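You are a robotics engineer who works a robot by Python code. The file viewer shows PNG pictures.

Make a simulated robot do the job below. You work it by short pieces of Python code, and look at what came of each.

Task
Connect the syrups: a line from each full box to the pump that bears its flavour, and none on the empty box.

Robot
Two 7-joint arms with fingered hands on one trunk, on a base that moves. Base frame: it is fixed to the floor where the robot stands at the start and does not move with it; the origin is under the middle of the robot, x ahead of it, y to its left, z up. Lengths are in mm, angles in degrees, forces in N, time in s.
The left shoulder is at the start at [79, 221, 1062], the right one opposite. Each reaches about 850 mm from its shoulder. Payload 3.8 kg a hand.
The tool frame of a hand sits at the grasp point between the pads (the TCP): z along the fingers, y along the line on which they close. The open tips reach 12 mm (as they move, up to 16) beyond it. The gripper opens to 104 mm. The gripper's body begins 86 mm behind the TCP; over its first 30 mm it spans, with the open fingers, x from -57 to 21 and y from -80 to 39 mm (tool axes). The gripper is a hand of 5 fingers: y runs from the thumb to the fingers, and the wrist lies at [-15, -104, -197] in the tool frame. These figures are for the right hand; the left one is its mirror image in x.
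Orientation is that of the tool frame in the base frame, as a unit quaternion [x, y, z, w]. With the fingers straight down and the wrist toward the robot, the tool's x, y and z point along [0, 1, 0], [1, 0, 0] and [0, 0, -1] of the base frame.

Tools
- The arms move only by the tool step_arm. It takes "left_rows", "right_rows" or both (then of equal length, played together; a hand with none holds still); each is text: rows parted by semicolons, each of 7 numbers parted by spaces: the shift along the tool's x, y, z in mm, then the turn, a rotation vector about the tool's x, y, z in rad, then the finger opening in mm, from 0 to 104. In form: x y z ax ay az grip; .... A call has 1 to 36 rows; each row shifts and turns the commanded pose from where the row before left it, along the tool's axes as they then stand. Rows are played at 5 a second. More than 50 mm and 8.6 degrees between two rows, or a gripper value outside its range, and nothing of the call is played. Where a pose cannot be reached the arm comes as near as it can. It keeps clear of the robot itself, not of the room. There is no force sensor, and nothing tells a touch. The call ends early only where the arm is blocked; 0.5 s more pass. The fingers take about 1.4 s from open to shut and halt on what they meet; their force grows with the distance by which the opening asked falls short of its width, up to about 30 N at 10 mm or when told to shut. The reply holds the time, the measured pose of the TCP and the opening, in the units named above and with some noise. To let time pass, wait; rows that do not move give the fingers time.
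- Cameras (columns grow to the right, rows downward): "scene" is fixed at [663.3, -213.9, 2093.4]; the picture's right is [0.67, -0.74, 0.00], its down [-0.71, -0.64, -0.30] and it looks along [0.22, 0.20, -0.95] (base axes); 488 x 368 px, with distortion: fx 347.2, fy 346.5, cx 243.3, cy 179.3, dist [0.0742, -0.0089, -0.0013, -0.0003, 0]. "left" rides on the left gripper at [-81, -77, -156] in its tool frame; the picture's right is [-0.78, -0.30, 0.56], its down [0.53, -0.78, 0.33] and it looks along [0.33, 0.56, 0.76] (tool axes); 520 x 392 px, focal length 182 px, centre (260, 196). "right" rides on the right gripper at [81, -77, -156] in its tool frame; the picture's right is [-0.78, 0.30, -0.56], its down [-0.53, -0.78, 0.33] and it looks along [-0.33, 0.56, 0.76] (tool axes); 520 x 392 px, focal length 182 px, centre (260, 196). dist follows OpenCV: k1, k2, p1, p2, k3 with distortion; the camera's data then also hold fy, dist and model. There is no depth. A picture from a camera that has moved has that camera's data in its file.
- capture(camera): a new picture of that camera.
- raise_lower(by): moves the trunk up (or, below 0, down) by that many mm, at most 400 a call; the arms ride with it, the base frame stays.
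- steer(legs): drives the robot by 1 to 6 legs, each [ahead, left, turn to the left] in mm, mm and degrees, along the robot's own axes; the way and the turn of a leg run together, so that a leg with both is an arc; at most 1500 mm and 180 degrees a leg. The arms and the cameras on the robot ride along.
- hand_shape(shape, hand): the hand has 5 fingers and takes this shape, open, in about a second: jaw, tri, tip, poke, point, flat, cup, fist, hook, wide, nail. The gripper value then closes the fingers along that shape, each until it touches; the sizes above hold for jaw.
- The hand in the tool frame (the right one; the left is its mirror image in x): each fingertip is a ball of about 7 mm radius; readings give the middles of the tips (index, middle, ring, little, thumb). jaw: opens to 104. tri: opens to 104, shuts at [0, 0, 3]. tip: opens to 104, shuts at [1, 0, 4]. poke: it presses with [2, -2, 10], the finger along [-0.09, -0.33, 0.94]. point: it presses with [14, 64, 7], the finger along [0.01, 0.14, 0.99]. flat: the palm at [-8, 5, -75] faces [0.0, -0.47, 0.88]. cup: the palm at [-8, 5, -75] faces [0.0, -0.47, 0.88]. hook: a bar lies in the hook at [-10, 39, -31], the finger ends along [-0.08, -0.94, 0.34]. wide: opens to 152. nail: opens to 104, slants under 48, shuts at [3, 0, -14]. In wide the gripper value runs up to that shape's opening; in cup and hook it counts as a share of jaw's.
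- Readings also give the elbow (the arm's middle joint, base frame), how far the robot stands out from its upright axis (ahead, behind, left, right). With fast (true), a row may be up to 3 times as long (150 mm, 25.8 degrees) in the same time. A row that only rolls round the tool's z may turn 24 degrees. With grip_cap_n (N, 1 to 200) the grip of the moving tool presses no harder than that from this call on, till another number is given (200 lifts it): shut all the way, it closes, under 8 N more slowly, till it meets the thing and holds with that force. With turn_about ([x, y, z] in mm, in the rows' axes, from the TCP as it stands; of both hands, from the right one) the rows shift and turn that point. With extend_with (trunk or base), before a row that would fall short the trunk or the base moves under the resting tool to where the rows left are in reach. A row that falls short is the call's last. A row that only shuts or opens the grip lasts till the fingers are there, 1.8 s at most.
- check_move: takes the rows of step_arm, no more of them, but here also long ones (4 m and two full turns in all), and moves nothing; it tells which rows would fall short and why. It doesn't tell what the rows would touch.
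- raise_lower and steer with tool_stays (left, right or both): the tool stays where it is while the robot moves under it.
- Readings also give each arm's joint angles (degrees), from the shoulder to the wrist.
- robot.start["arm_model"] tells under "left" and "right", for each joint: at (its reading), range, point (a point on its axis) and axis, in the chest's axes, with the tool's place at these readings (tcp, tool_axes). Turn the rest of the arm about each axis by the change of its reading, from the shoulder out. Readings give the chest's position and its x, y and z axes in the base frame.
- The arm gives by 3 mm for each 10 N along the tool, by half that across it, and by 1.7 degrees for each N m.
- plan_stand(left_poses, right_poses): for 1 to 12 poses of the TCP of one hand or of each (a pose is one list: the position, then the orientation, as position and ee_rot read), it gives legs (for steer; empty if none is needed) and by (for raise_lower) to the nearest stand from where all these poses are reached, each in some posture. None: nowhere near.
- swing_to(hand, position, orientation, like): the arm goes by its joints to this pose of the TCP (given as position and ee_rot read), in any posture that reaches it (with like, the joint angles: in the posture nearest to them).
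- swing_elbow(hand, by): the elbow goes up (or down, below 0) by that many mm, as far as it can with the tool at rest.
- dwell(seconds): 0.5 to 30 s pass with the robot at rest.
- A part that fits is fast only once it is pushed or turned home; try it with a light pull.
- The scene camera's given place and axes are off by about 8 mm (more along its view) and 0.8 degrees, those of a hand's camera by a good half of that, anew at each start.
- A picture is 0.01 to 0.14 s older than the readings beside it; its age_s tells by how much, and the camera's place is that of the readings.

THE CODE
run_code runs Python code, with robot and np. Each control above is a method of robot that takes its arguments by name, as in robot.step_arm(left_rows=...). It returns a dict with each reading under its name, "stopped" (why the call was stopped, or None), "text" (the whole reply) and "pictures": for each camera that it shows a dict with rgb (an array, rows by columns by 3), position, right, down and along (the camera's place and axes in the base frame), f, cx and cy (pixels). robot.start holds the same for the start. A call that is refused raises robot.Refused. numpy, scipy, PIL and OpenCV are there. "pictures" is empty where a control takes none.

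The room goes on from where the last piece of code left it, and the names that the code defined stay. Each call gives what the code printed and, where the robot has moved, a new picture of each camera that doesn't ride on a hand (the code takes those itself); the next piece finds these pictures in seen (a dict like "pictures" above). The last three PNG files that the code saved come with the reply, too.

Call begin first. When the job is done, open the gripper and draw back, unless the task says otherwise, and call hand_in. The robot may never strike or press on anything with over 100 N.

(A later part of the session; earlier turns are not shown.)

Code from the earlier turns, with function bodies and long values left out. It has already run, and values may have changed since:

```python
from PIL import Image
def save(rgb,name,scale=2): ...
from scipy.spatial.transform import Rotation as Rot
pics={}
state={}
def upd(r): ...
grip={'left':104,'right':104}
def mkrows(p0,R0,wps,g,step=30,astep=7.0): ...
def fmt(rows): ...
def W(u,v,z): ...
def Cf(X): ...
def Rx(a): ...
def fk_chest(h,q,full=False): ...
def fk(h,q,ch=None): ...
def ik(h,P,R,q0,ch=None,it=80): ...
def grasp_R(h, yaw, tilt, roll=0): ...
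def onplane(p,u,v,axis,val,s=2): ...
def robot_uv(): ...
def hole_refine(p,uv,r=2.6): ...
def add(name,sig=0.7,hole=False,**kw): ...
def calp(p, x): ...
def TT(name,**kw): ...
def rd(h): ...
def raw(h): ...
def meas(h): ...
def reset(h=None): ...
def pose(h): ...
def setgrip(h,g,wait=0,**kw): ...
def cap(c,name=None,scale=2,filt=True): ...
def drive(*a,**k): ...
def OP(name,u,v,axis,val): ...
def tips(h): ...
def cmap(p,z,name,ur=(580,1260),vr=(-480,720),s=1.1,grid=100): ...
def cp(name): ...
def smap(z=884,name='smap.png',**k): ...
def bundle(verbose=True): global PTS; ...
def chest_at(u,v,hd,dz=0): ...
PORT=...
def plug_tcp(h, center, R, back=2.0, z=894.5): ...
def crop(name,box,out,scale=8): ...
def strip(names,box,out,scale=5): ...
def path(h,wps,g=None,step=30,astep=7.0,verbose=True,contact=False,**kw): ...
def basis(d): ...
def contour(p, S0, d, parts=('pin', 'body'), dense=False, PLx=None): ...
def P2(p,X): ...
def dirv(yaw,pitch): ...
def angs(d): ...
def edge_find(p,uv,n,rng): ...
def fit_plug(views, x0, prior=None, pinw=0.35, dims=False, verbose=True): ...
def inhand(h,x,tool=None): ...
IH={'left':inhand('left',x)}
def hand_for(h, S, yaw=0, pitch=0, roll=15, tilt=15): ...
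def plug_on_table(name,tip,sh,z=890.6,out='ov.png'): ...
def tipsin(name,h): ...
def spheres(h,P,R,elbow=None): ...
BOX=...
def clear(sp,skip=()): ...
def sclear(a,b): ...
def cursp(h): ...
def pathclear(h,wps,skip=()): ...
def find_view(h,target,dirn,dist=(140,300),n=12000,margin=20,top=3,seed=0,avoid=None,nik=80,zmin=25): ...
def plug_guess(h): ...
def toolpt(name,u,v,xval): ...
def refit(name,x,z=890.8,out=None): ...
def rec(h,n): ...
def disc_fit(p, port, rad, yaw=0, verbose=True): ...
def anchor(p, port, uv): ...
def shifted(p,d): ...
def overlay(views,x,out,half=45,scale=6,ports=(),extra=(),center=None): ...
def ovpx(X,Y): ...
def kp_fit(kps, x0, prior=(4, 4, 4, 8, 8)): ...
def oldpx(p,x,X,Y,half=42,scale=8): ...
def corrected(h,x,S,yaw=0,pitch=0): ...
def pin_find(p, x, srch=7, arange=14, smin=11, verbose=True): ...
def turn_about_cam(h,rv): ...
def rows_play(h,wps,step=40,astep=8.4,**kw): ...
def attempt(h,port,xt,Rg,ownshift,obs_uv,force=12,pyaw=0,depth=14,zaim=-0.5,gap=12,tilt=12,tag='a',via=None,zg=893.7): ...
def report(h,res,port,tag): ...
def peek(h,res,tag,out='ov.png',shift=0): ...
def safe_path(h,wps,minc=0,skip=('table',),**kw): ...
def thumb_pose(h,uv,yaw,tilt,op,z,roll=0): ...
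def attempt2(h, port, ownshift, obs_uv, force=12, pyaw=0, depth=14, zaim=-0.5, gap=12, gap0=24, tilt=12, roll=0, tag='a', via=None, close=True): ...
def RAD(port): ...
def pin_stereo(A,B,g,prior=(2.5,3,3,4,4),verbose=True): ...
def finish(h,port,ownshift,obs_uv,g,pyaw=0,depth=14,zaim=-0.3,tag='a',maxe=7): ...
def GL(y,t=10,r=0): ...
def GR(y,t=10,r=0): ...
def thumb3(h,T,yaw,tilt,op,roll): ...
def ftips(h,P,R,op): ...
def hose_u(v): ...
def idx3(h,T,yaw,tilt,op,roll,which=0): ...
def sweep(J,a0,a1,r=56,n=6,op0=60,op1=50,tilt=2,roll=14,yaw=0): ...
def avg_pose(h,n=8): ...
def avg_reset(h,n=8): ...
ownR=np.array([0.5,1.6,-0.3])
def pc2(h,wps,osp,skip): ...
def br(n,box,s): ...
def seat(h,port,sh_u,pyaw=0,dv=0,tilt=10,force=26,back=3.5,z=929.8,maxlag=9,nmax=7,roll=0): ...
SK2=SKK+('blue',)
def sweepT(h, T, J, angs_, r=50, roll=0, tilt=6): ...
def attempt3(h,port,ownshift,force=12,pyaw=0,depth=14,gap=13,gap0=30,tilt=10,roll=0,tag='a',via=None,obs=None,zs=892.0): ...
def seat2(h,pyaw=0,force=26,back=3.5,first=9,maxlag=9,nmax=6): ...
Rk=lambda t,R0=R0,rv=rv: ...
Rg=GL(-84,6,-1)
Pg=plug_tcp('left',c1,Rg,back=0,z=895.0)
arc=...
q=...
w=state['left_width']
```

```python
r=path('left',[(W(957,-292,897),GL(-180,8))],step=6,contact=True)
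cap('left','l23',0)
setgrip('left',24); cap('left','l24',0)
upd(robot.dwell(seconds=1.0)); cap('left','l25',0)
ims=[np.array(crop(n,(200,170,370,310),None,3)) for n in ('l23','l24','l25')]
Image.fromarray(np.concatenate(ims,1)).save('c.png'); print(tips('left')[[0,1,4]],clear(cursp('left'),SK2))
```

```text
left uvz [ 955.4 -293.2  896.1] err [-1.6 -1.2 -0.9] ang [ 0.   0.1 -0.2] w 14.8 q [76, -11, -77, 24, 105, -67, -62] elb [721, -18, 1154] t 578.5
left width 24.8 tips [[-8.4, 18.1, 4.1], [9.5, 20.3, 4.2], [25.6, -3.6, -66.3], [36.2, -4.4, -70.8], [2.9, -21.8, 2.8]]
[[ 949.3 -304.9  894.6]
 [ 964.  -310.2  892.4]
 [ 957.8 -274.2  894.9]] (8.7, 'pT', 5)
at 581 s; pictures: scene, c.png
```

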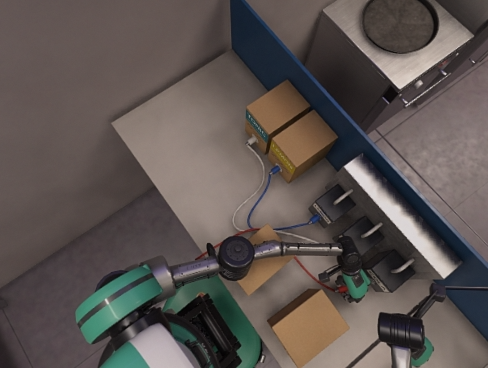

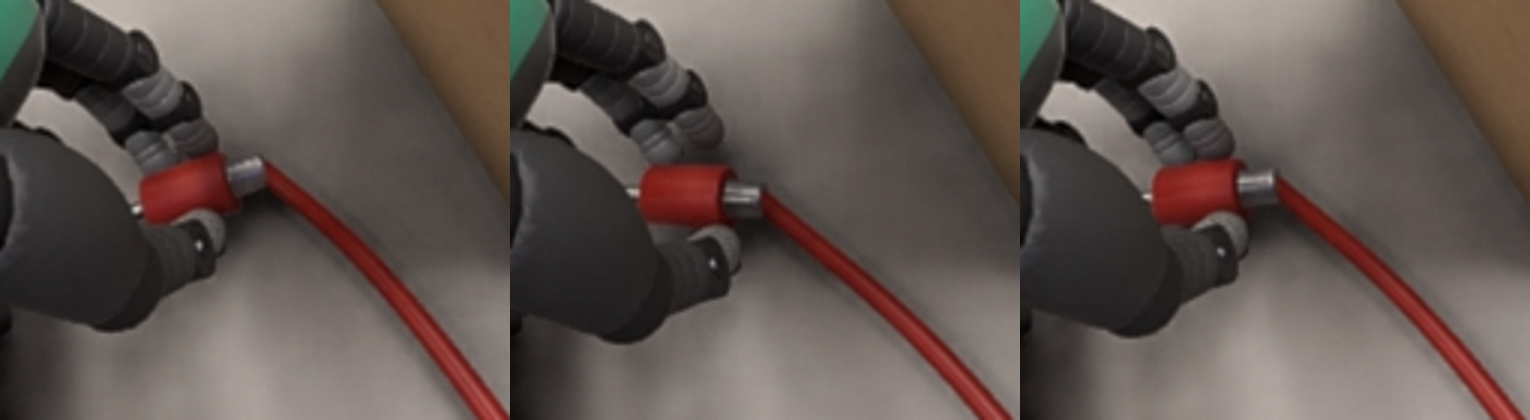

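```python
setgrip('left',0,grip_cap_n=6)
r=path('left',[(W(956,-281,896.5),GL(-176,8))],step=6,contact=True)
setgrip('left',34); cap('left','l23',0)
upd(robot.dwell(seconds=1.0)); cap('left','l24',0)
ims=[np.array(crop(n,(200,170,370,310),None,3)) for n in ('l23','l24')]
Image.fromarray(np.concatenate(ims,1)).save('c.png'); print(tips('left')[[0,1,4]],clear(cursp('left'),SK2))
```

```text
left width 23.8 tips [[-7.3, 12.9, 3.4], [8.9, 19.7, 3.9], [25.0, -6.2, -61.3], [35.7, -7.2, -66.7], [0.6, -18.6, 1.4]]
left uvz [ 954.9 -281.6  895.7] err [-1.1 -0.6 -0.8] ang [-0.   0.  -0.2] w 23.1 q [76, -3, -82, 38, 107, -62, -53] elb [732, 18, 1149] t 586.3
left width 34.6 tips [[-7.4, 19.4, 2.8], [7.5, 25.2, 2.4], [24.7, -5.6, -64.8], [37.6, -5.2, -69.6], [0.3, -24.2, 2.1]]
[[ 949.7 -300.9  894.8]
 [ 965.5 -303.2  890.3]
 [ 954.3 -256.9  894.4]] (5.9, 'empty', 8)
at 589 s; pictures: scene, c.png
```

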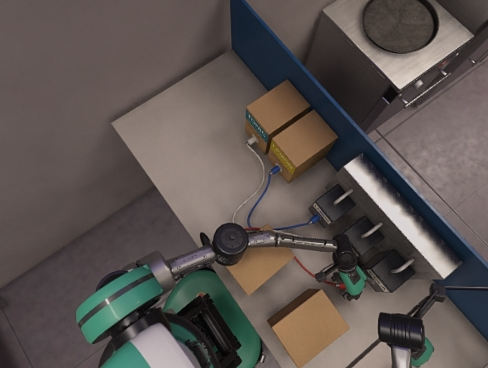

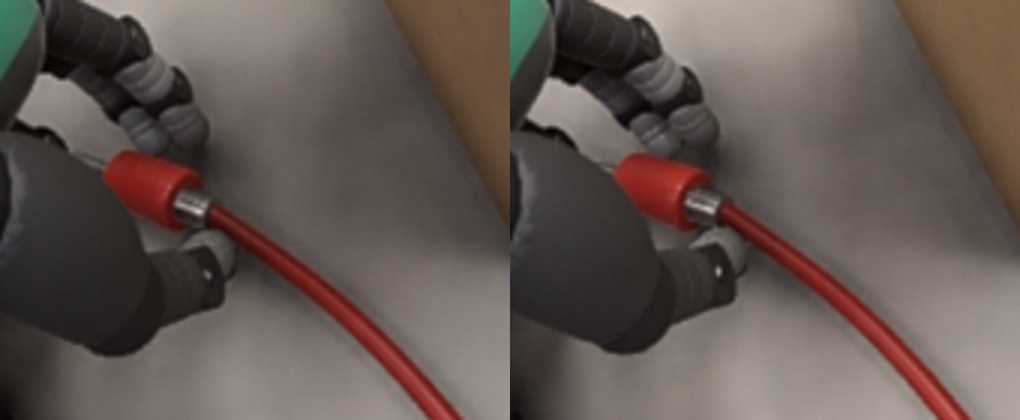

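```python
T=tips('left')[4]
steps=[((955,-256),-185,5,44,-2),((952,-245),-200,2,48,-4)]
wl=[(*thumb3('left',(*T_,891.3),yw,tl,op,ro),op) for T_,yw,tl,op,ro in steps]
r=safe_path('left',wl,minc=3,skip=SK2,step=6,astep=4,contact=True); cap('left','l23',0); print(tips('left')[[0,1,4]])
steps=[((962,-238),-200,0,48,-3)]
wl=[(*thumb3('left',(*T_,891.3),yw,tl,op,ro),op) for T_,yw,tl,op,ro in steps]
r=safe_path('left',wl,minc=3,skip=SK2,step=4,astep=4,contact=True); cap('left','l24',0); print(tips('left')[[0,1,4]])
ims=[np.array(crop(n,(190,160,380,320),None,3)) for n in ('l23','l24')]
Image.fromarray(np.concatenate(ims,1)).save('c.png')
```

```text
path clearance (6.5, 'empty', 8, array([ 956., -281.,  896.])) other arm 168
left uvz [ 940.8 -275.3  894.8] err [-0.8 -1.4 -1.6] ang [-0.1  0.1 -0. ] w 47.4 q [75, -8, -77, 28, 110, -74, -82] elb [727, -1, 1144] t 594.0
[[ 923.9 -300.8  895. ]
 [ 938.6 -306.5  894.5]
 [ 952.  -244.4  891.4]]
path clearance (7.7, 'plug3', 4, array([ 951., -267.,  896.])) other arm 177
left uvz [ 949.4 -267.3  894.1] err [-2.  -0.4 -1.8] ang [ 0.   0.2 -0.2] w 47.5 q [75, -6, -77, 29, 109, -73, -83] elb [730, 4, 1147] t 595.2
[[ 933.9 -293.9  893.7]
 [ 948.7 -299.5  893.7]
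 [ 962.1 -237.3  891.4]]
at 595 s; pictures: scene, c.png
```

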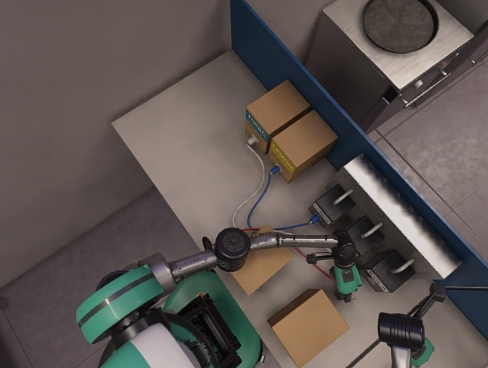

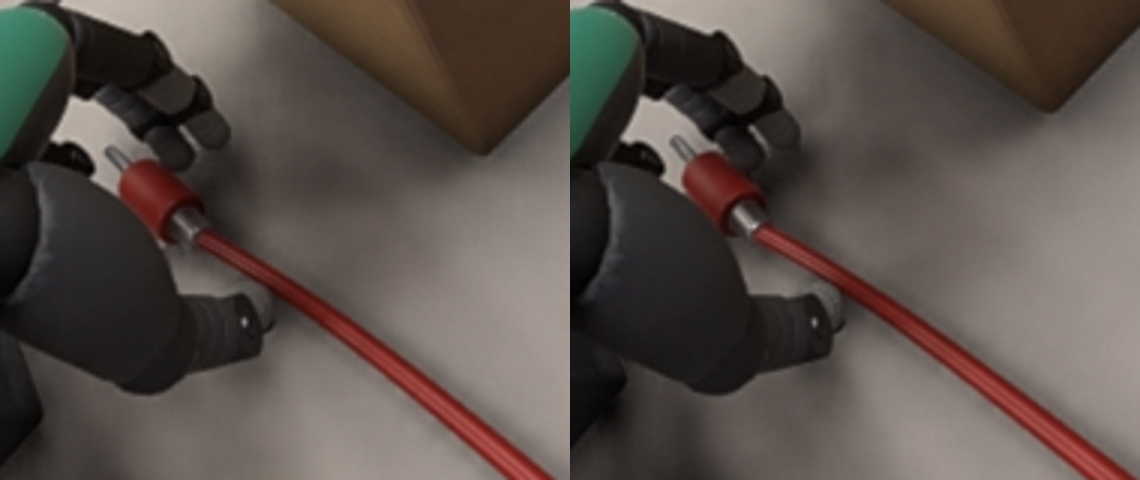

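```python
avR=np.r_[spheres('right',W(978,-275,895),GR(0,8)),spheres('right',W(978,-275,960),GR(0,8))]
def hose_u(v): return np.interp(v,[-330,-237,-165,-60,6],[975,950,927,896,876])
rng=np.random.default_rng(1)
for T_,final in [((950,-205),0),((940,-175),1),((932,-150),1),((925,-125),1),((917,-100),1)]:
    best=[]
    for i in range(5000):
        yw,tl,ro,op=rng.uniform(-225,-165),rng.uniform(-3,35),rng.uniform(-38,0),rng.uniform(24,55)
        P,R=thumb3('left',(*T_,891.5),yw,tl,op,ro); f=ftips('left',P,R,op)
        if f[:,2].min()<891.5 or not all((z>905) or (u<hose_u(v)-15) for u,v,z in f): continue
        sp=spheres('left',P,R); c=clear(sp,SK2); s=sclear(sp,avR) if final else 99
        best.append((round(min(c[0],s*0.8),1),round(yw),round(tl),round(ro),round(op),c,round(s)))
    best.sort(reverse=True); print(T_); [print('   ',b) for b in best[:4]]
```

```text
(950, -205)
    (10.4, -216, -3, -5, 53, (10.4, 'plug3', 4), 99)
    (10.2, -218, -2, -4, 53, (10.2, 'plug3', 4), 99)
    (10.0, -216, 0, -2, 53, (10.0, 'plug3', 4), 99)
    (10.0, -220, -2, -4, 54, (10.0, 'plug3', 4), 99)
(940, -175)
    (-4.0, -194, -2, -37, 27, (-4.0, 'pL', 7), -2)
    (-6.2, -191, 0, -37, 43, (-6.2, 'cola', 8), -7)
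    (-6.4, -189, 3, -37, 42, (-6.2, 'pL', 7), -8)
    (-6.7, -189, 3, -38, 32, (-6.7, 'pL', 7), -7)
(932, -150)
    (-0.5, -207, -2, -19, 28, (2.6, 'pL', 7), -1)
    (-0.6, -202, -2, -25, 34, (-0.6, 'pL', 7), 3)
    (-1.1, -189, 7, -27, 40, (-1.1, 'pL', 7), 4)
    (-1.1, -194, 3, -37, 46, (-1.1, 'pL', 7), 5)
(925, -125)
    (8.5, -215, -3, -17, 31, (8.7, 'pL', 7), 11)
    (8.2, -203, -2, -29, 27, (8.2, 'cola', 8), 27)
    (7.5, -207, 2, -17, 32, (7.5, 'pL', 7), 10)
    (7.3, -201, 0, -34, 49, (7.3, 'cola', 8), 21)
(917, -100)
    (17.5, -189, -2, -36, 36, (17.5, 'cola', 8), 49)
    (16.5, -192, 0, -37, 38, (16.5, 'plug1', 3), 48)
    (16.4, -189, -1, -36, 27, (16.4, 'plug1', 3), 52)
    (16.2, -193, -2, -38, 28, (16.2, 'plug1', 3), 54)
at 595 s; pictures: none, as the robot has not moved
```

```python
steps=[((950,-205),-214,-2,50,-5),((938,-165),-214,-2,42,-8),((925,-125),-212,-3,34,-17),((919,-108),-203,-2,34,-28),((914,-98),-192,-1,34,-35)]
wl=[(*thumb3('left',(*T_,891.3),yw,tl,op,ro),op) for T_,yw,tl,op,ro in steps]
r=safe_path('left',wl,minc=3,skip=SK2,step=8,astep=4,contact=True); print(tips('left')[[0,1,4]],clear(cursp('left'),SK2))
cap('left','l23',2); smap(ur=(560,1140),vr=(-480,380),s=1.5)
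```

```text
path clearance (4.5, 'plug3', 4, array([ 944., -254.,  896.])) other arm 183
left uvz [ 909.7 -115.1  907.2] err [-0.6  0.4 -0.3] ang [ 0.5  0.  -0.1] w 34.2 q [55, 33, -63, 65, 134, -72, -96] elb [666, 199, 1083] t 601.1
[[ 897.5 -135.8  917.6]
 [ 913.7 -139.8  918.2]
 [ 914.2  -96.8  891.3]] (16.4, 'cola', 1)
at 602 s; pictures: scene, l23.png, smap.png
```

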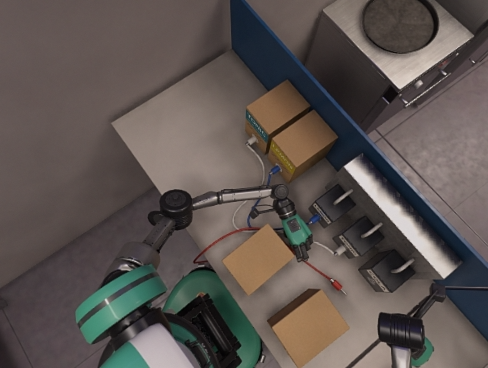

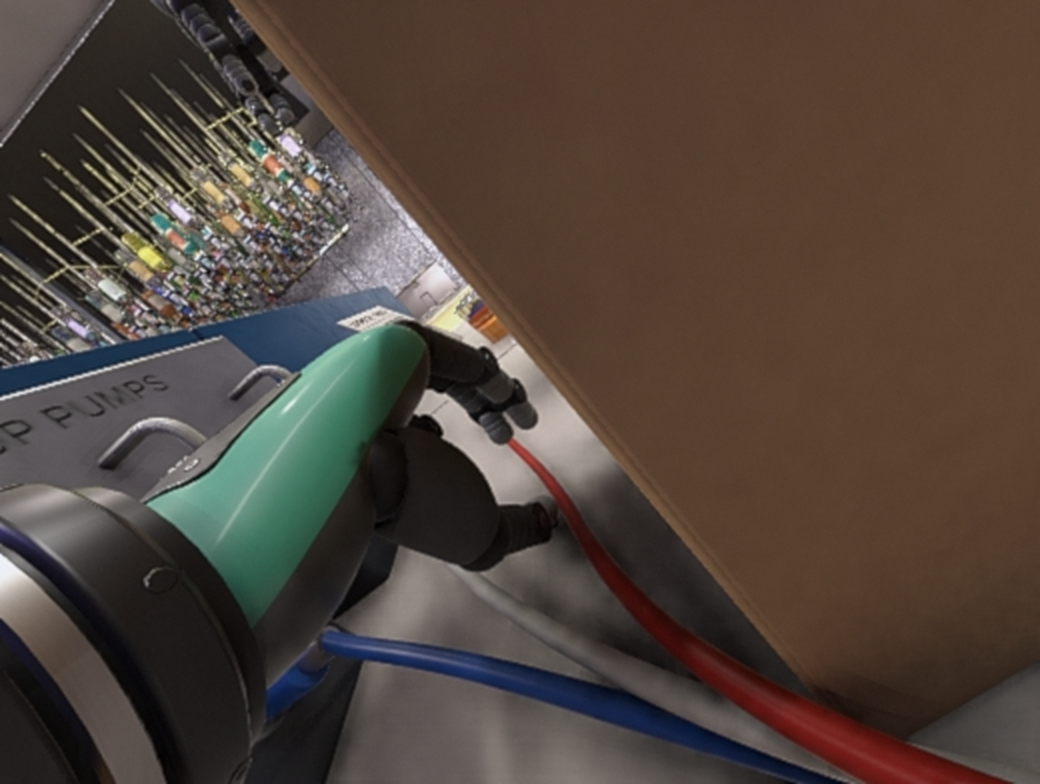

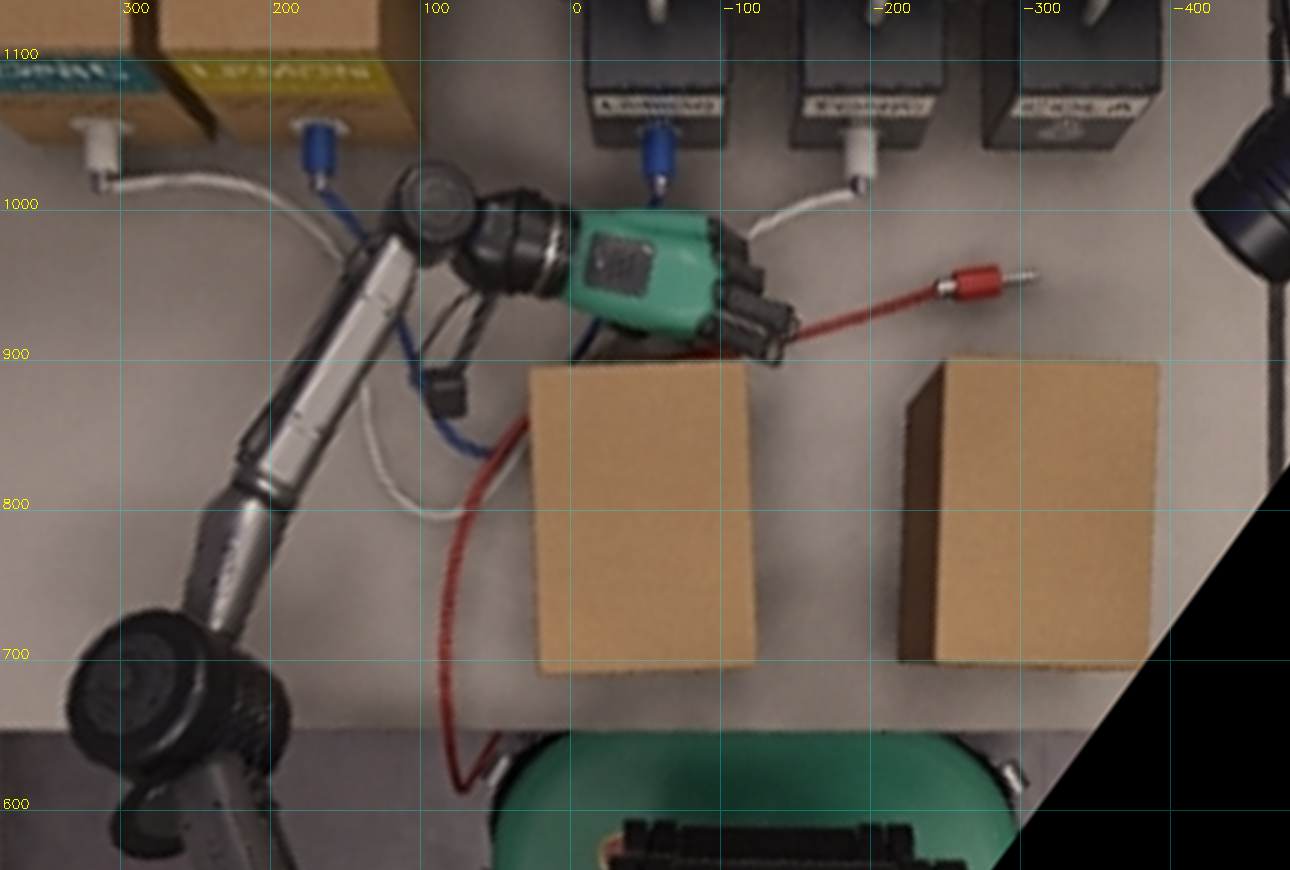

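```python
wps=[(W(965,-330,1110),GR(8,8,10),42),(W(972,-290,1030),GR(2,6,12),42),(W(968,-280,960),GR(0,5,14),42)]
r=safe_path('right',wps,minc=8,skip=SK2); upd(robot.dwell(seconds=0.5)); avg_reset('right',5)
cap('right','r15',2)
port=PORT['pC']
av=np.r_[spheres('right',W(984,-321,929),GR(0,9)),spheres('right',W(1010,-321,929),GR(0,9)),spheres('right',W(978,-321,895),GR(0,9))]
allv=[]
for dirn in [(-0.45,0.85,0.25),(-0.35,0.88,0.35),(-0.4,0.8,0.45)]:
    print(dirn); allv+=find_view('left',port+np.array([-15,0,0]),dirn,dist=(130,360),n=25000,margin=12,avoid=av,nik=150,top=3)
```

```text
path clearance (32.1, 'empty', 3, array([ 968., -280.,  960.])) other arm 95
right uvz [ 968.  -279.2  957.4] err [-0.   0.8 -2.6] ang [ 0.3 -0.1 -0.1] w 41.3 q [103, 22, -112, 80, -95, 89, -31] elb [725, -466, 1263] t 608.1
right avg - est [ 0.   0.3 -0.1] [-0.  -0.2 -0.1] t 608.6
(-0.45, 0.85, 0.25)
0 score 2.21 tcp [1074.3 -157.2 1079.4] z [ 63. -67. -39.] turn 51 cam [ 921.3  -46.9 1043.7] px (187, 5) q [  42.   11.  -19.   70.  111.  -48. -105.] elb [ 655.6  113.4 1022.5] (20.6, 'tT', 0) 27
1 score 2.47 tcp [1060.9 -100.9 1096.8] z [ 81. -55. -21.] turn 67 cam [ 921.4    6.5 1020.6] px (177, -78) q [  35.   15.  -12.   81.  108.  -52. -126.] elb [ 627.7  134.5 1003.7] (27.1, 'tL', 4) 42
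2 score 2.48 tcp [1068.6 -137.1 1134.8] z [ 80. -57. -18.] turn 70 cam [ 942.9  -15.7 1055.6] px (202, -91) q [  43.   15.  -17.   79.  107.  -51. -127.] elb [ 656.8  131.3 1028.3] (42.2, 'panel', 0) 22
(-0.35, 0.88, 0.35)
0 score 1.77 tcp [1085.  -169.5 1086.5] z [ 79. -52. -32.] turn 62 cam [ 933.3  -66.3 1030.2] px (192, -63) q [  42.   12.  -23.   75.  106.  -40. -117.] elb [ 655.5  116.3 1023. ] (15.4, 'cola', 11) 14
1 score 1.97 tcp [1083.9 -166.4 1089.7] z [ 66. -70. -27.] turn 57 cam [ 950.7  -44.3 1025.3] px (203, -21) q [  47.    5.  -13.   60.  112.  -59. -123.] elb [ 674.1   86.2 1037.8] (14.9, 'lemon', 7) 23
2 score 2.02 tcp [1078.2 -155.3 1065.6] z [ 75. -59. -31.] turn 60 cam [ 929.6  -48.7 1007.5] px (172, -48) q [  39.    9.  -17.   71.  109.  -48. -121.] elb [ 646.1  104.7 1012.1] (13.6, 'tT', 0) 22
(-0.4, 0.8, 0.45)
0 score 1.98 tcp [1089.3 -107.1 1086.3] z [ 80. -16. -58.] turn 63 cam [ 904.6  -55.1 1085.5] px (173, -120) q [ 67.  41. -65.  91.  54. -17. -25.] elb [ 673.5  236.8 1133.4] (17.1, 'cola', 8) 47
1 score 2.02 tcp [1080.4 -153.  1054.1] z [ 79. -33. -53.] turn 59 cam [ 905.4  -75.4 1041.1] px (143, -75) q [ 59.  34. -60.  85.  96. -12. -75.] elb [ 673.3  208.6 1095.6] (12.2, 'tT', 0) 14
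2 score 2.11 tcp [1075.  -134.6 1111.3] z [ 78. -48. -39.] turn 59 cam [ 916.8  -34.3 1069.8] px (195, -61) q [  45.   24.  -30.   83.  106.  -35. -102.] elb [ 655.5  171.9 1044.3] (25.8, 'cola', 8) 30
at 609 s; pictures: scene, r15.png
```

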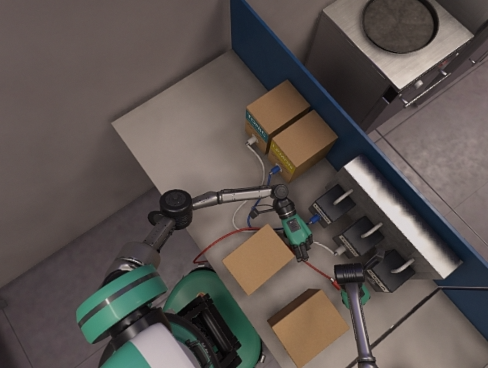

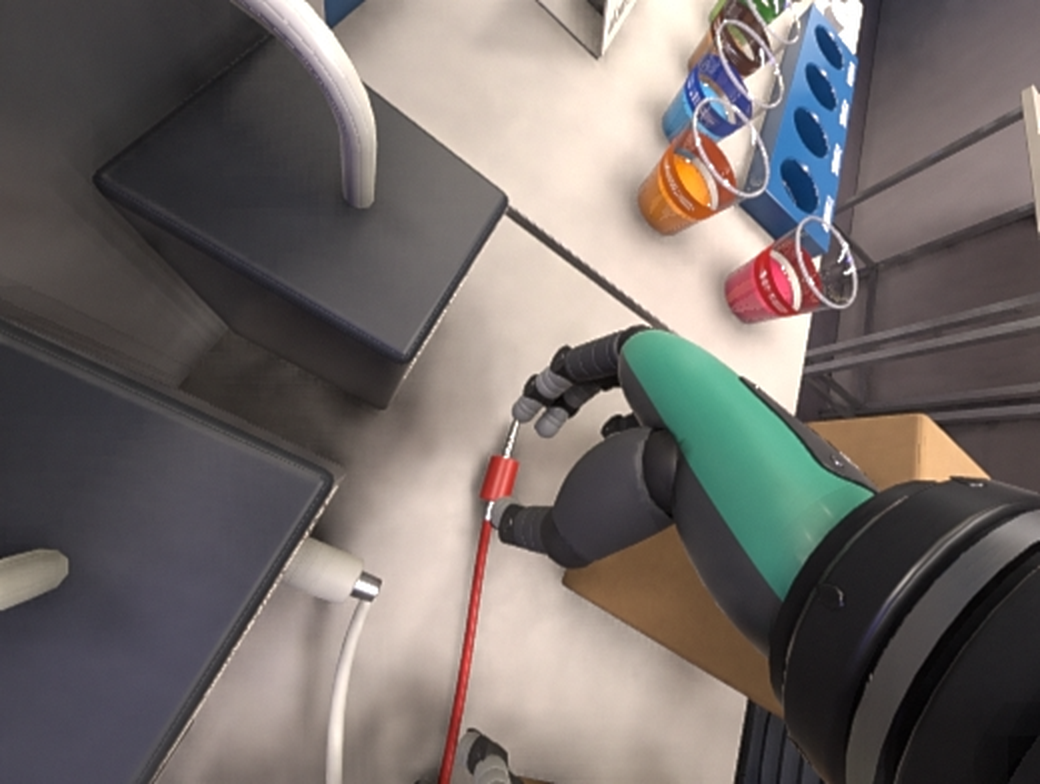

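```python
c,y,x=plug_on_table('r15',(516,420),(505,460),out=None); c=c+ownR*[1,1,0]; J=c-Cf(dirv(y,0))*26.5; print('J',J)
def sweep2(J,a0,a1,t0,t1,r=54,n=8,op=38,roll=25,yaw=0):
    out=[]
    for a,tl in zip(np.linspace(a0,a1,n),np.linspace(t0,t1,n)):
        d=Cf(dirv(a,0)); nn=Cf(dirv(a-90,0)); T=J+d*r+nn*11; T[2]=891.0
        out.append((*idx3('right',T,yaw,tl,op,roll),op))
    return out
sw=sweep2(J,y-6,-10,-9,3)
for P,R,op in sw: print(Cf(P),clear(spheres('right',P,R),SK2),round(sclear(spheres('right',P,R),cursp('left'))))
```

```text
plug [ 952.19 -286.55  890.61  -80.4    -1.45] sd [0.16 0.15 0.2  0.66 1.33] tip [ 957.19 -316.12  889.85]
centre [ 949.8 -272.3  890.6] yaw -80.4
J [ 945.9 -244.5  890.6]
[ 930.3 -277.3  906.8] (8.7, 'empty', 2) 82
[ 940.6 -277.6  906.6] (17.6, 'empty', 2) 84
[ 950.8 -276.   906.4] (26.3, 'empty', 2) 85
[ 960.6 -272.4  906.2] (34.7, 'empty', 2) 85
[ 969.5 -267.   905.9] (29.0, 'plug3', 4) 83
[ 977.3 -260.   905.7] (21.1, 'plug3', 4) 79
[ 983.6 -251.6  905.5] (13.1, 'plug3', 4) 72
[ 988.2 -242.1  905.2] (5.6, 'plug3', 4) 64
at 609 s; pictures: none, as the robot has not moved
```

```python
pre=(sw[0][0]+np.array([0,0,28]),sw[0][1],38)
r=safe_path('right',[pre,sw[0]],minc=4,skip=SK2,step=10,contact=True); print(tips('right')[[0,1,4]])
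cap('right','r16',0)
r=safe_path('right',sw[1:],minc=4,skip=SK2,step=6,contact=True); print(tips('right')[[0,1,4]])
cap('right','r17',2); crop('r16',(190,160,330,300),'c.png',4)
```

```text
path clearance (8.7, 'empty', 2, array([ 930., -277.,  935.])) other arm 82
right uvz [ 931.5 -278.1  909.8] err [ 1.3 -0.8  3. ] ang [-0.1 -0.2 -0.2] w 39.4 q [96, 27, -110, 78, -87, 86, -45] elb [716, -486, 1230] t 611.1
[[ 938.6 -298.7  891.6]
 [ 920.6 -299.8  893.3]
 [ 930.3 -251.3  916.3]]
path clearance (5.6, 'plug3', 4, array([ 988., -242.,  905.])) other arm 64
right uvz [ 986.4 -242.   907.4] err [-1.8  0.1  2.2] ang [-0.1 -0.1  0.3] w 39.4 q [94, 19, -109, 70, -92, 80, -38] elb [734, -450, 1226] t 614.3
[[ 997.4 -264.4  891.6]
 [ 979.4 -263.8  890. ]
 [ 988.8 -216.2  914.7]]
at 614 s; pictures: scene, r17.png, c.png
```

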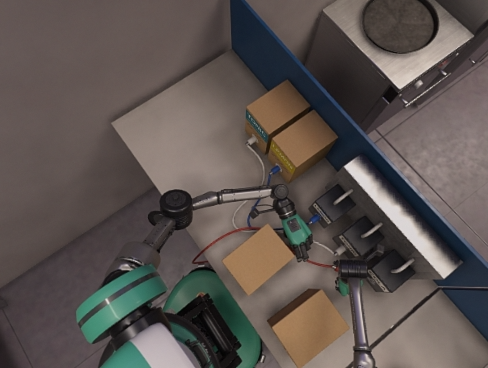

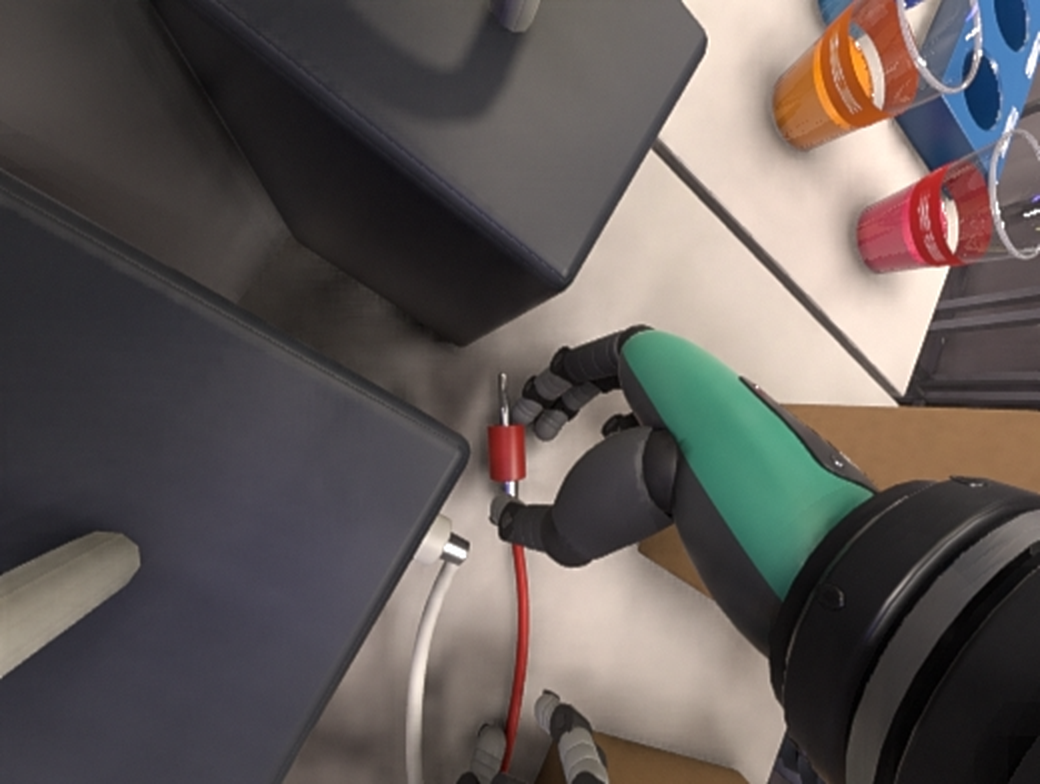

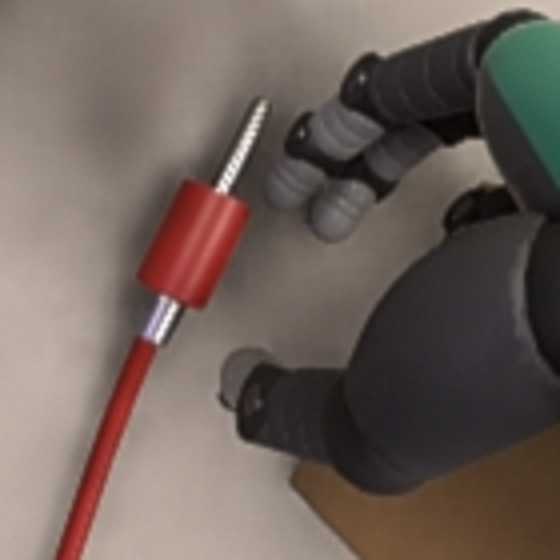

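```python
r=safe_path('right',[sw[5],(W(958,-290,950),GR(0,5,16),40)],minc=4,skip=SK2,step=10)
steps=[((912,-112),-200,0,32,-30),((911,-132),-203,2,30,-27)]
wl=[(*thumb3('left',(*T_,891.3),yw,tl,op,ro),op) for T_,yw,tl,op,ro in steps]
print(pathclear('left',wl,skip=SK2))
cap('right','r17',2)
```

```text
path clearance (6.8, 'plug3', 4, array([ 987., -244.,  905.])) other arm 66
   !! large error
right uvz [ 958.8 -290.   954.7] err [ 0.8 -0.   4.7] ang [ 0.1 -0.   0.1] w 41.0 q [102, 26, -112, 84, -96, 88, -31] elb [718, -483, 1258] t 616.9
path clearance (-1.6, 'cola', 8, array([ 904., -145.,  904.])) other arm 61
-1.6
at 617 s; pictures: scene, r17.png
```

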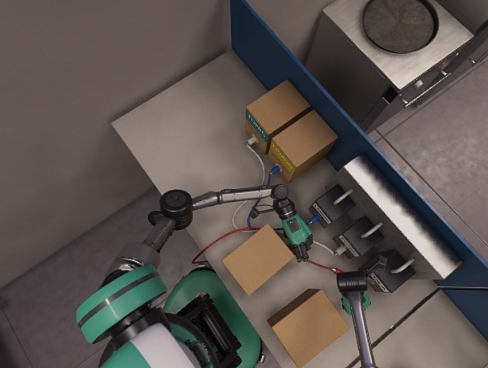

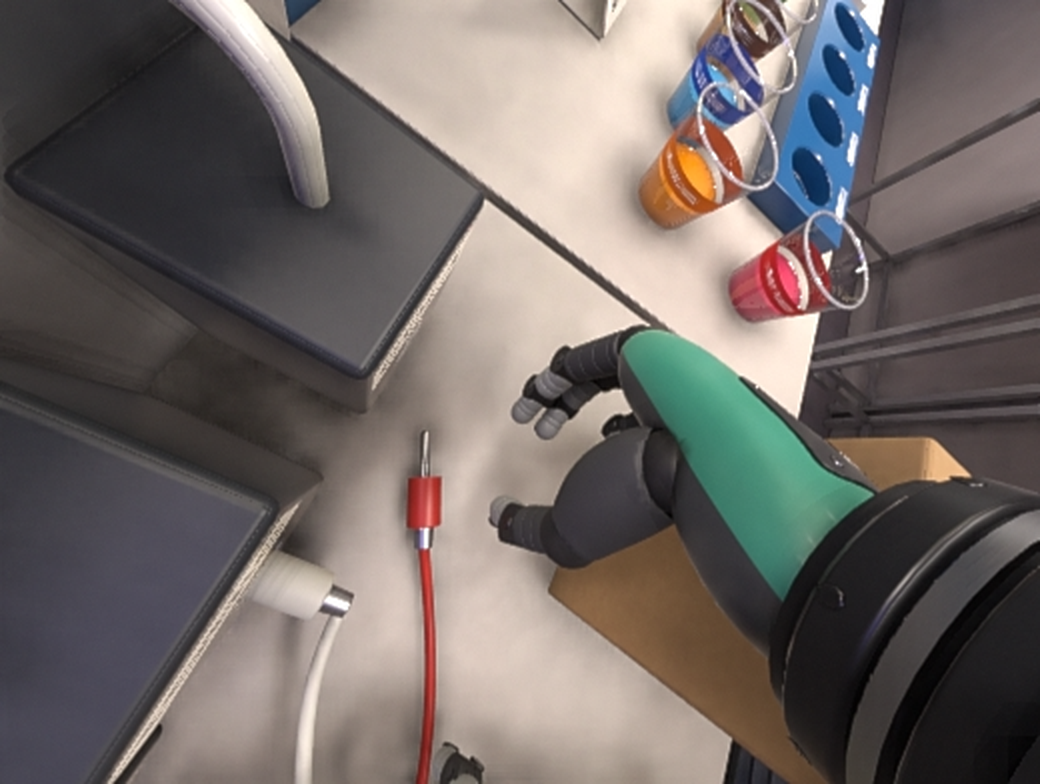

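```python
steps=[((905,-94),-186,4,32,-34),((899,-92),-182,9,30,-34)]
wl=[(*thumb3('left',(*T_,891.3),yw,tl,op,ro),op) for T_,yw,tl,op,ro in steps]
r=safe_path('left',wl,minc=4,skip=SK2,step=5,contact=True); print(tips('left')[4])
avg_reset('right',4); cap('right','r17',2)
```

```text
path clearance (10.9, 'cola', 0, array([ 899., -109.,  906.])) other arm 99
left uvz [ 898.  -108.4  904.9] err [-0.9  0.2 -1.2] ang [ 0.2 -0.1 -0.2] w 30.3 q [54, 36, -64, 69, 134, -68, -86] elb [657, 214, 1078] t 618.0
[900.  -91.9 890.5]
right avg - est [ 1.2 -0.1  4.4] [0.1 0.1 0.1] t 618.0
at 618 s; pictures: scene, r17.png
```

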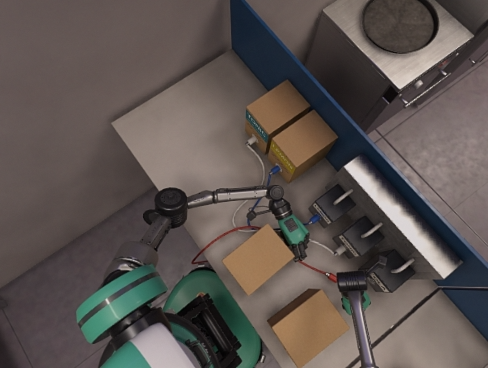

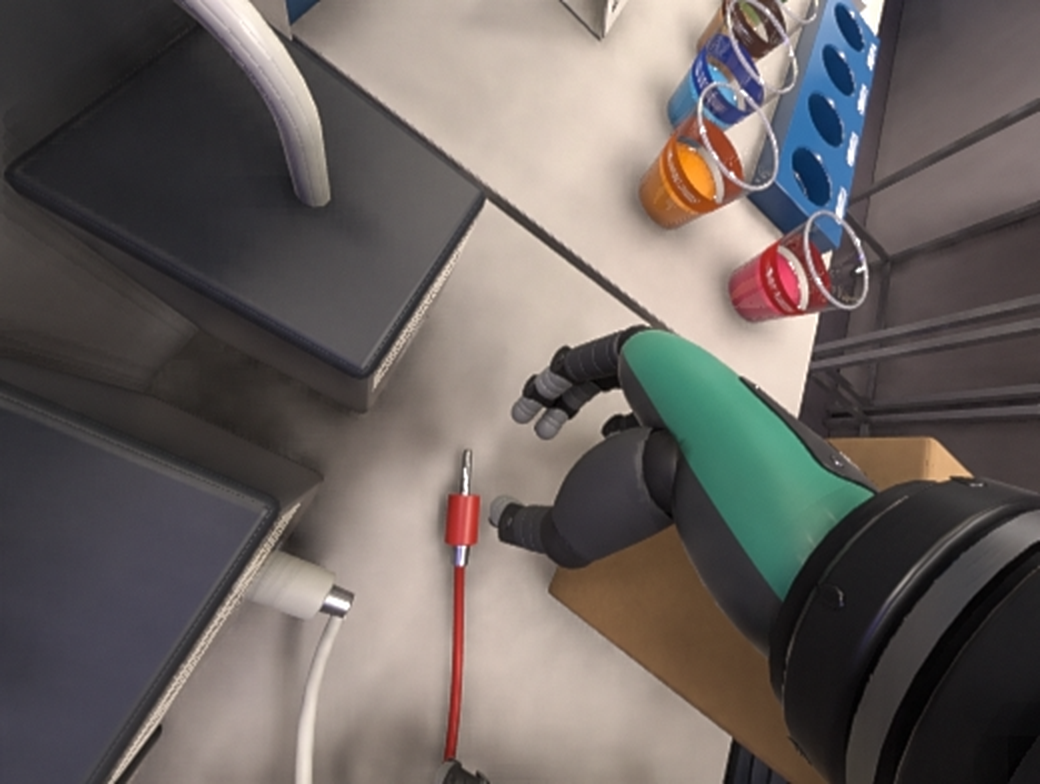

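```python
c,y,x=plug_on_table('r17',(468,450),(464,496),out=None); c=c+ownR*[1,1,0]; J=c-Cf(dirv(y,0))*26.5; print('c',c,'J',J)
BOX['plug3']=(998,1040,-201,-180,915,937)
for yw in (-25,-35,-45,-55):
    for tl in (3,9,15):
        R=GR(yw,tl,0); P=plug_tcp('right',c,R,back=0,z=894.6)
        q,ep,ea,el=ik('right',P,R,state['right_joint angles'],it=30); sp=spheres('right',P,R,el)
        print(yw,tl,q.round(),round(ep,1),round(ea,1),Cf(el).round(),clear(sp,SK2),round(sclear(sp,cursp('left'))))
```

```text
plug [ 959.28 -261.25  890.58  -67.03    0.08] sd [0.17 0.14 0.2  0.55 0.88] tip [ 970.99 -288.87  890.63]
centre [ 953.6 -247.9  890.6] yaw -67.0
c [ 954.1 -246.3  890.6] J [ 943.8 -221.9  890.6]
-25 3 [  89.   -2. -114.   46.  -91.  104.  -18.] 0.0 0.0 [ 737. -342. 1196.] (4.9, 'tT', 8) 38
-25 9 [  91.   -0. -115.   53.  -93.  103.  -10.] 0.0 0.0 [ 738. -350. 1202.] (9.3, 'plug3', 4) 28
-25 15 [  91.    1. -116.   58.  -96.  102.   -3.] 0.0 0.0 [ 739. -354. 1206.] (7.6, 'empty', 3) 18
-35 3 [  87.   -5. -112.   36.  -88.  107.  -14.] 0.0 0.0 [ 733. -324. 1186.] (0.6, 'plug3', 4) 41
-35 9 [  88.   -3. -114.   43.  -90.  106.   -7.] 0.0 0.0 [ 735. -333. 1192.] (3.3, 'plug3', 4) 31
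-35 15 [  89.   -3. -115.   48.  -93.  105.    0.] 0.0 0.0 [ 736. -336. 1195.] (6.5, 'plug3', 4) 20
-45 3 [  84.  -10. -110.   22.  -88.  110.  -13.] 0.0 0.0 [ 725. -297. 1173.] (-1.7, 'plug3', 4) 44
-45 9 [  85.   -8. -112.   31.  -89.  108.   -4.] 0.0 0.0 [ 729. -311. 1179.] (-1.0, 'plug3', 4) 34
-45 15 [  86.   -7. -113.   37.  -91.  108.    2.] 0.0 0.0 [ 731. -314. 1182.] (0.7, 'plug3', 4) 23
-55 3 [  81.  -17. -109.    6.  -87.  112.  -12.] 6.6 0.5 [ 711. -263. 1163.] (-1.0, 'plug3', 4) 43
-55 9 [  81.  -17. -109.   10.  -90.  111.   -7.] 2.0 0.3 [ 711. -265. 1162.] (-2.5, 'plug3', 4) 34
-55 15 [  81.  -18. -111.   12.  -93.  111.   -2.] 0.1 0.0 [ 710. -262. 1161.] (-3.0, 'plug3', 4) 25
at 618 s; pictures: none, as the robot has not moved
```

```python
Rg=GR(-40,11,5); Pg=plug_tcp('right',c,Rg,back=0,z=895.3)
r=safe_path('right',[(Pg+W(0,-6,40),Rg,37),(Pg,Rg,37)],minc=1,skip=SK2,step=8,contact=True); print(tips('right')[[0,1,4]])
cap('right','r18',0)
setgrip('right',0,grip_cap_n=12); cap('right','r19',0)
if 13<state['right_width']<26:
    wr=[(W(952,-300,896),GR(-40,11,3)),(W(955,-375,896),GR(-38,11,2)),(W(962,-355,895.5),GR(-12,9,0)),(W(968,-325,895.2),GR(12,8,0))]
    r=safe_path('right',wr,minc=2,skip=SK2,step=14,contact=True)
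cap('right','r20',0)
ims=[np.array(crop(n,(190,170,330,300),None,3)) for n in ('r18','r19','r20')]
Image.fromarray(np.concatenate(ims,1)).save('c.png'); smap(ur=(560,1140),vr=(-480,380),s=1.5)
```

```text
path clearance (5.9, 'plug3', 4, array([ 954., -246.,  895.])) other arm 35
right uvz [ 953.  -247.7  895.2] err [-0.6 -1.5 -0.1] ang [-0.2  0.1 -0.2] w 39.0 q [90, 1, -113, 50, -88, 102, 2] elb [741, -352, 1199] t 621.5
[[ 944.4 -271.3  890.2]
 [ 931.5 -260.2  888.9]
 [ 970.6 -226.4  895.8]]
right width 17.5 tips [[7.8, 17.5, 4.5], [-7.5, 11.3, 3.3], [-25.4, -6.5, -55.5], [-35.5, -7.5, -62.1], [1.0, -21.2, 3.5]]
path clearance (-14.3, 'empty', 7, array([ 968., -325.,  895.])) other arm 38
Traceback (most recent call last):
  File "code167", line 8, in <module>
    r=safe_path('right',wr,minc=2,skip=SK2,step=14,contact=True)
  File "code78", line 6, in safe_path
    if c<minc: raise Exception('too tight')
               ^^^^^^^^^^^^^^^^^^^^^^^^^^^^
Exception: too tight
at 623 s; pictures: scene
```

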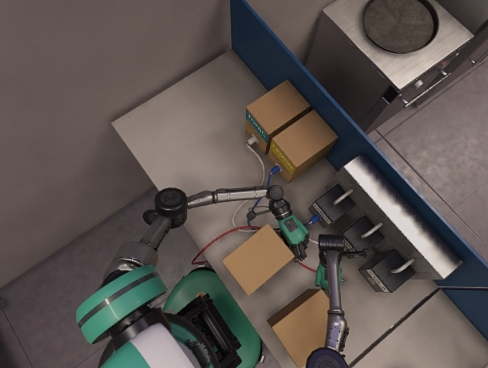

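```python
print(state['right_width'])
wr=[(W(952,-300,896),GR(-40,11,3)),(W(955,-375,896),GR(-38,11,2)),(W(968,-355,895.5),GR(-14,8,0)),(W(980,-328,895.2),GR(8,6,0))]
r=safe_path('right',wr,minc=2,skip=SK2,step=14,contact=True)
cap('right','r20',0)
ims=[np.array(crop(n,(190,170,330,300),None,3)) for n in ('r18','r19','r20')]
Image.fromarray(np.concatenate(ims,1)).save('c.png'); smap(ur=(560,1140),vr=(-480,380),s=1.5)
```

```text
17.5
path clearance (7.8, 'empty', 2, array([ 952., -300.,  896.])) other arm 38
right uvz [ 980.1 -327.6  894.1] err [ 0.1  0.4 -1.1] ang [-0.1 -0.3 -0.2] w 15.4 q [99, 18, -123, 77, -106, 87, -34] elb [735, -443, 1243] t 626.9
at 627 s; pictures: scene, c.png, smap.png
```

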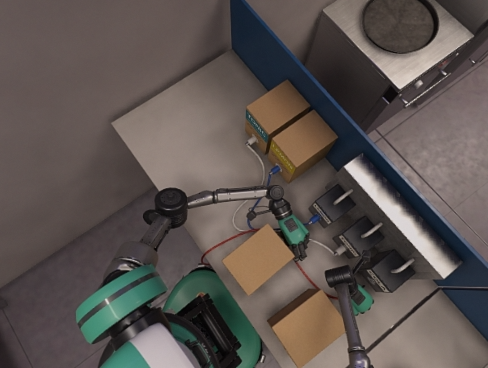

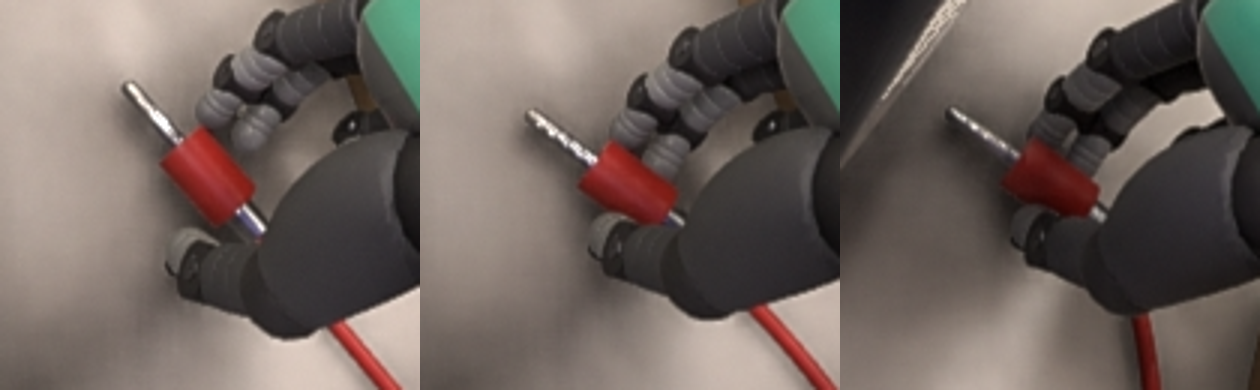

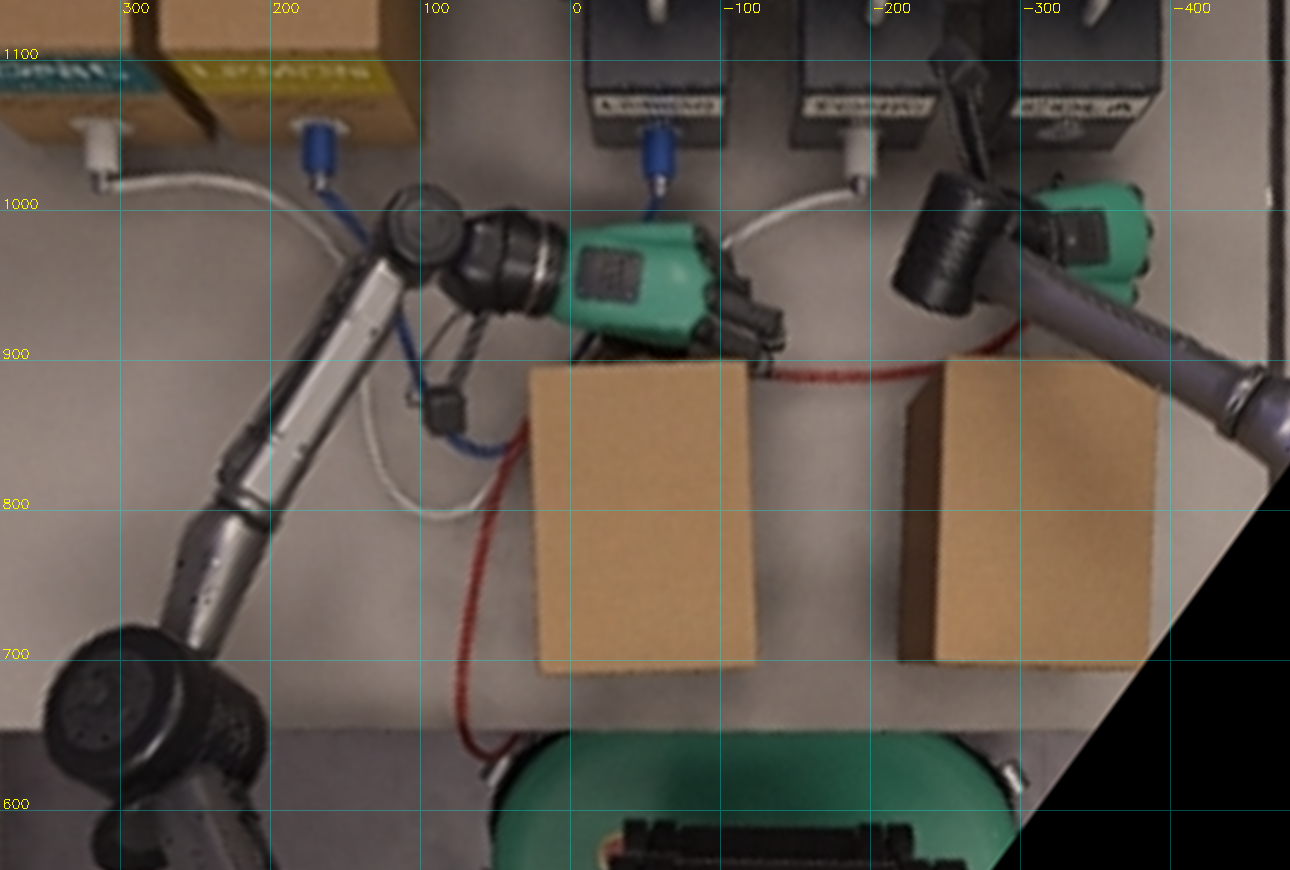

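```python
B=shifted(cp('r20'),ownR)
tipB=np.array([190+(953-840)/3,170+113/3])-0.5; shB=np.array([190+(1017-840)/3,170+160/3])-0.5
x=kp_fit([(B,tipB,27),(B,shB,None)],[994,-328,891,0,0],prior=(5,5,0.5,10,1))
x=fit_plug([B],x,prior=[2,2,0.5,4,1]); overlay([B],x,'ov.png',half=45,scale=6)
xx=x.copy(); xx[:3]-=ownR
IH['right']=inhand('right',xx); print(IH['right'],IH['right'][0]-IH['right'][1]*14.5)
p0,R0=pose('left'); P,R=allv[0]
rv=Rot.from_matrix(R0.T@R).as_rotvec(); Rk=lambda t,R0=R0,rv=rv:R0@Rot.from_rotvec(rv*t).as_matrix()
wl=[(p0+W(12,8,45),R0),(W(955,-95,1010),Rk(0.25)),(W(1020,-125,1075),Rk(0.7)),(P,R)]
print(pc2('left',wl,cursp('right'),SK2))
print(robot.check_move(left_rows=fmt(mkrows(p0,R0,wl,grip['left'],step=48,astep=8.4)))['text'][:200])
q=state['left_joint angles']
for P_,R_ in wl:
    q,ep,ea,el=ik('left',P_,R_,q,it=16); print(q.round(),Cf(el).round(),clear(spheres('left',P_,R_,el),('leg1','blue')))
print(Cf(hand_for('right',port-np.array([50,0,34]),yaw=0,tilt=6,roll=0)[0]),angs(hand_for('right',port-np.array([50,0,34]),yaw=0,tilt=6,roll=0)[1][:,0]))
```

```text
plug [ 995.89 -326.03  890.99   -0.52    0.  ] sd [0.41 0.52 0.5  1.43 1.  ] tip [1025.88 -326.3   890.99] res [ 0.01  0.01 -0.02]
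plug [ 994.41 -325.83  890.82    0.54   -0.41] sd [0.22 0.3  0.52 0.77 1.15] tip [1024.41 -325.55  890.61]
(array([13.3,  1.4,  5.5]), array([1. , 0.1, 0.1])) [-0.9 -0.5  3.9]
((-0.6, 'cola', 8, array([1025., -128., 1075.])), (44, array([ 985., -109., 1040.])))
every row is in reach
left fingertips at the last pose, as now bent (base frame): [[1014.0, -374.0, 1090.0], [1029.0, -368.0, 1098.0], [1020.0, -302.0, 1104.0], [1027.0, -292.0, 1111.0], [1030.0, -346
[ 57.  37. -61.  70. 134. -71. -81.] [ 664.  222. 1096.] (20.9, 'lemon', 7)
[ 57.  40. -55.  75. 135. -64. -84.] [ 658.  234. 1102.] (25.0, 'lemon', 7)
[ 52.  36. -45.  79. 135. -45. -95.] [ 657.  219. 1083.] (-0.4, 'cola', 8)
[  48.   22.  -37.   70.  135.  -39. -114.] [ 666.  159. 1050.] (20.6, 'tT', 0)
[ 976.9 -321.   895.9] (np.float64(7.467618573844211), np.float64(6.408810432979722))
at 631 s; pictures: scene, ov.png
```

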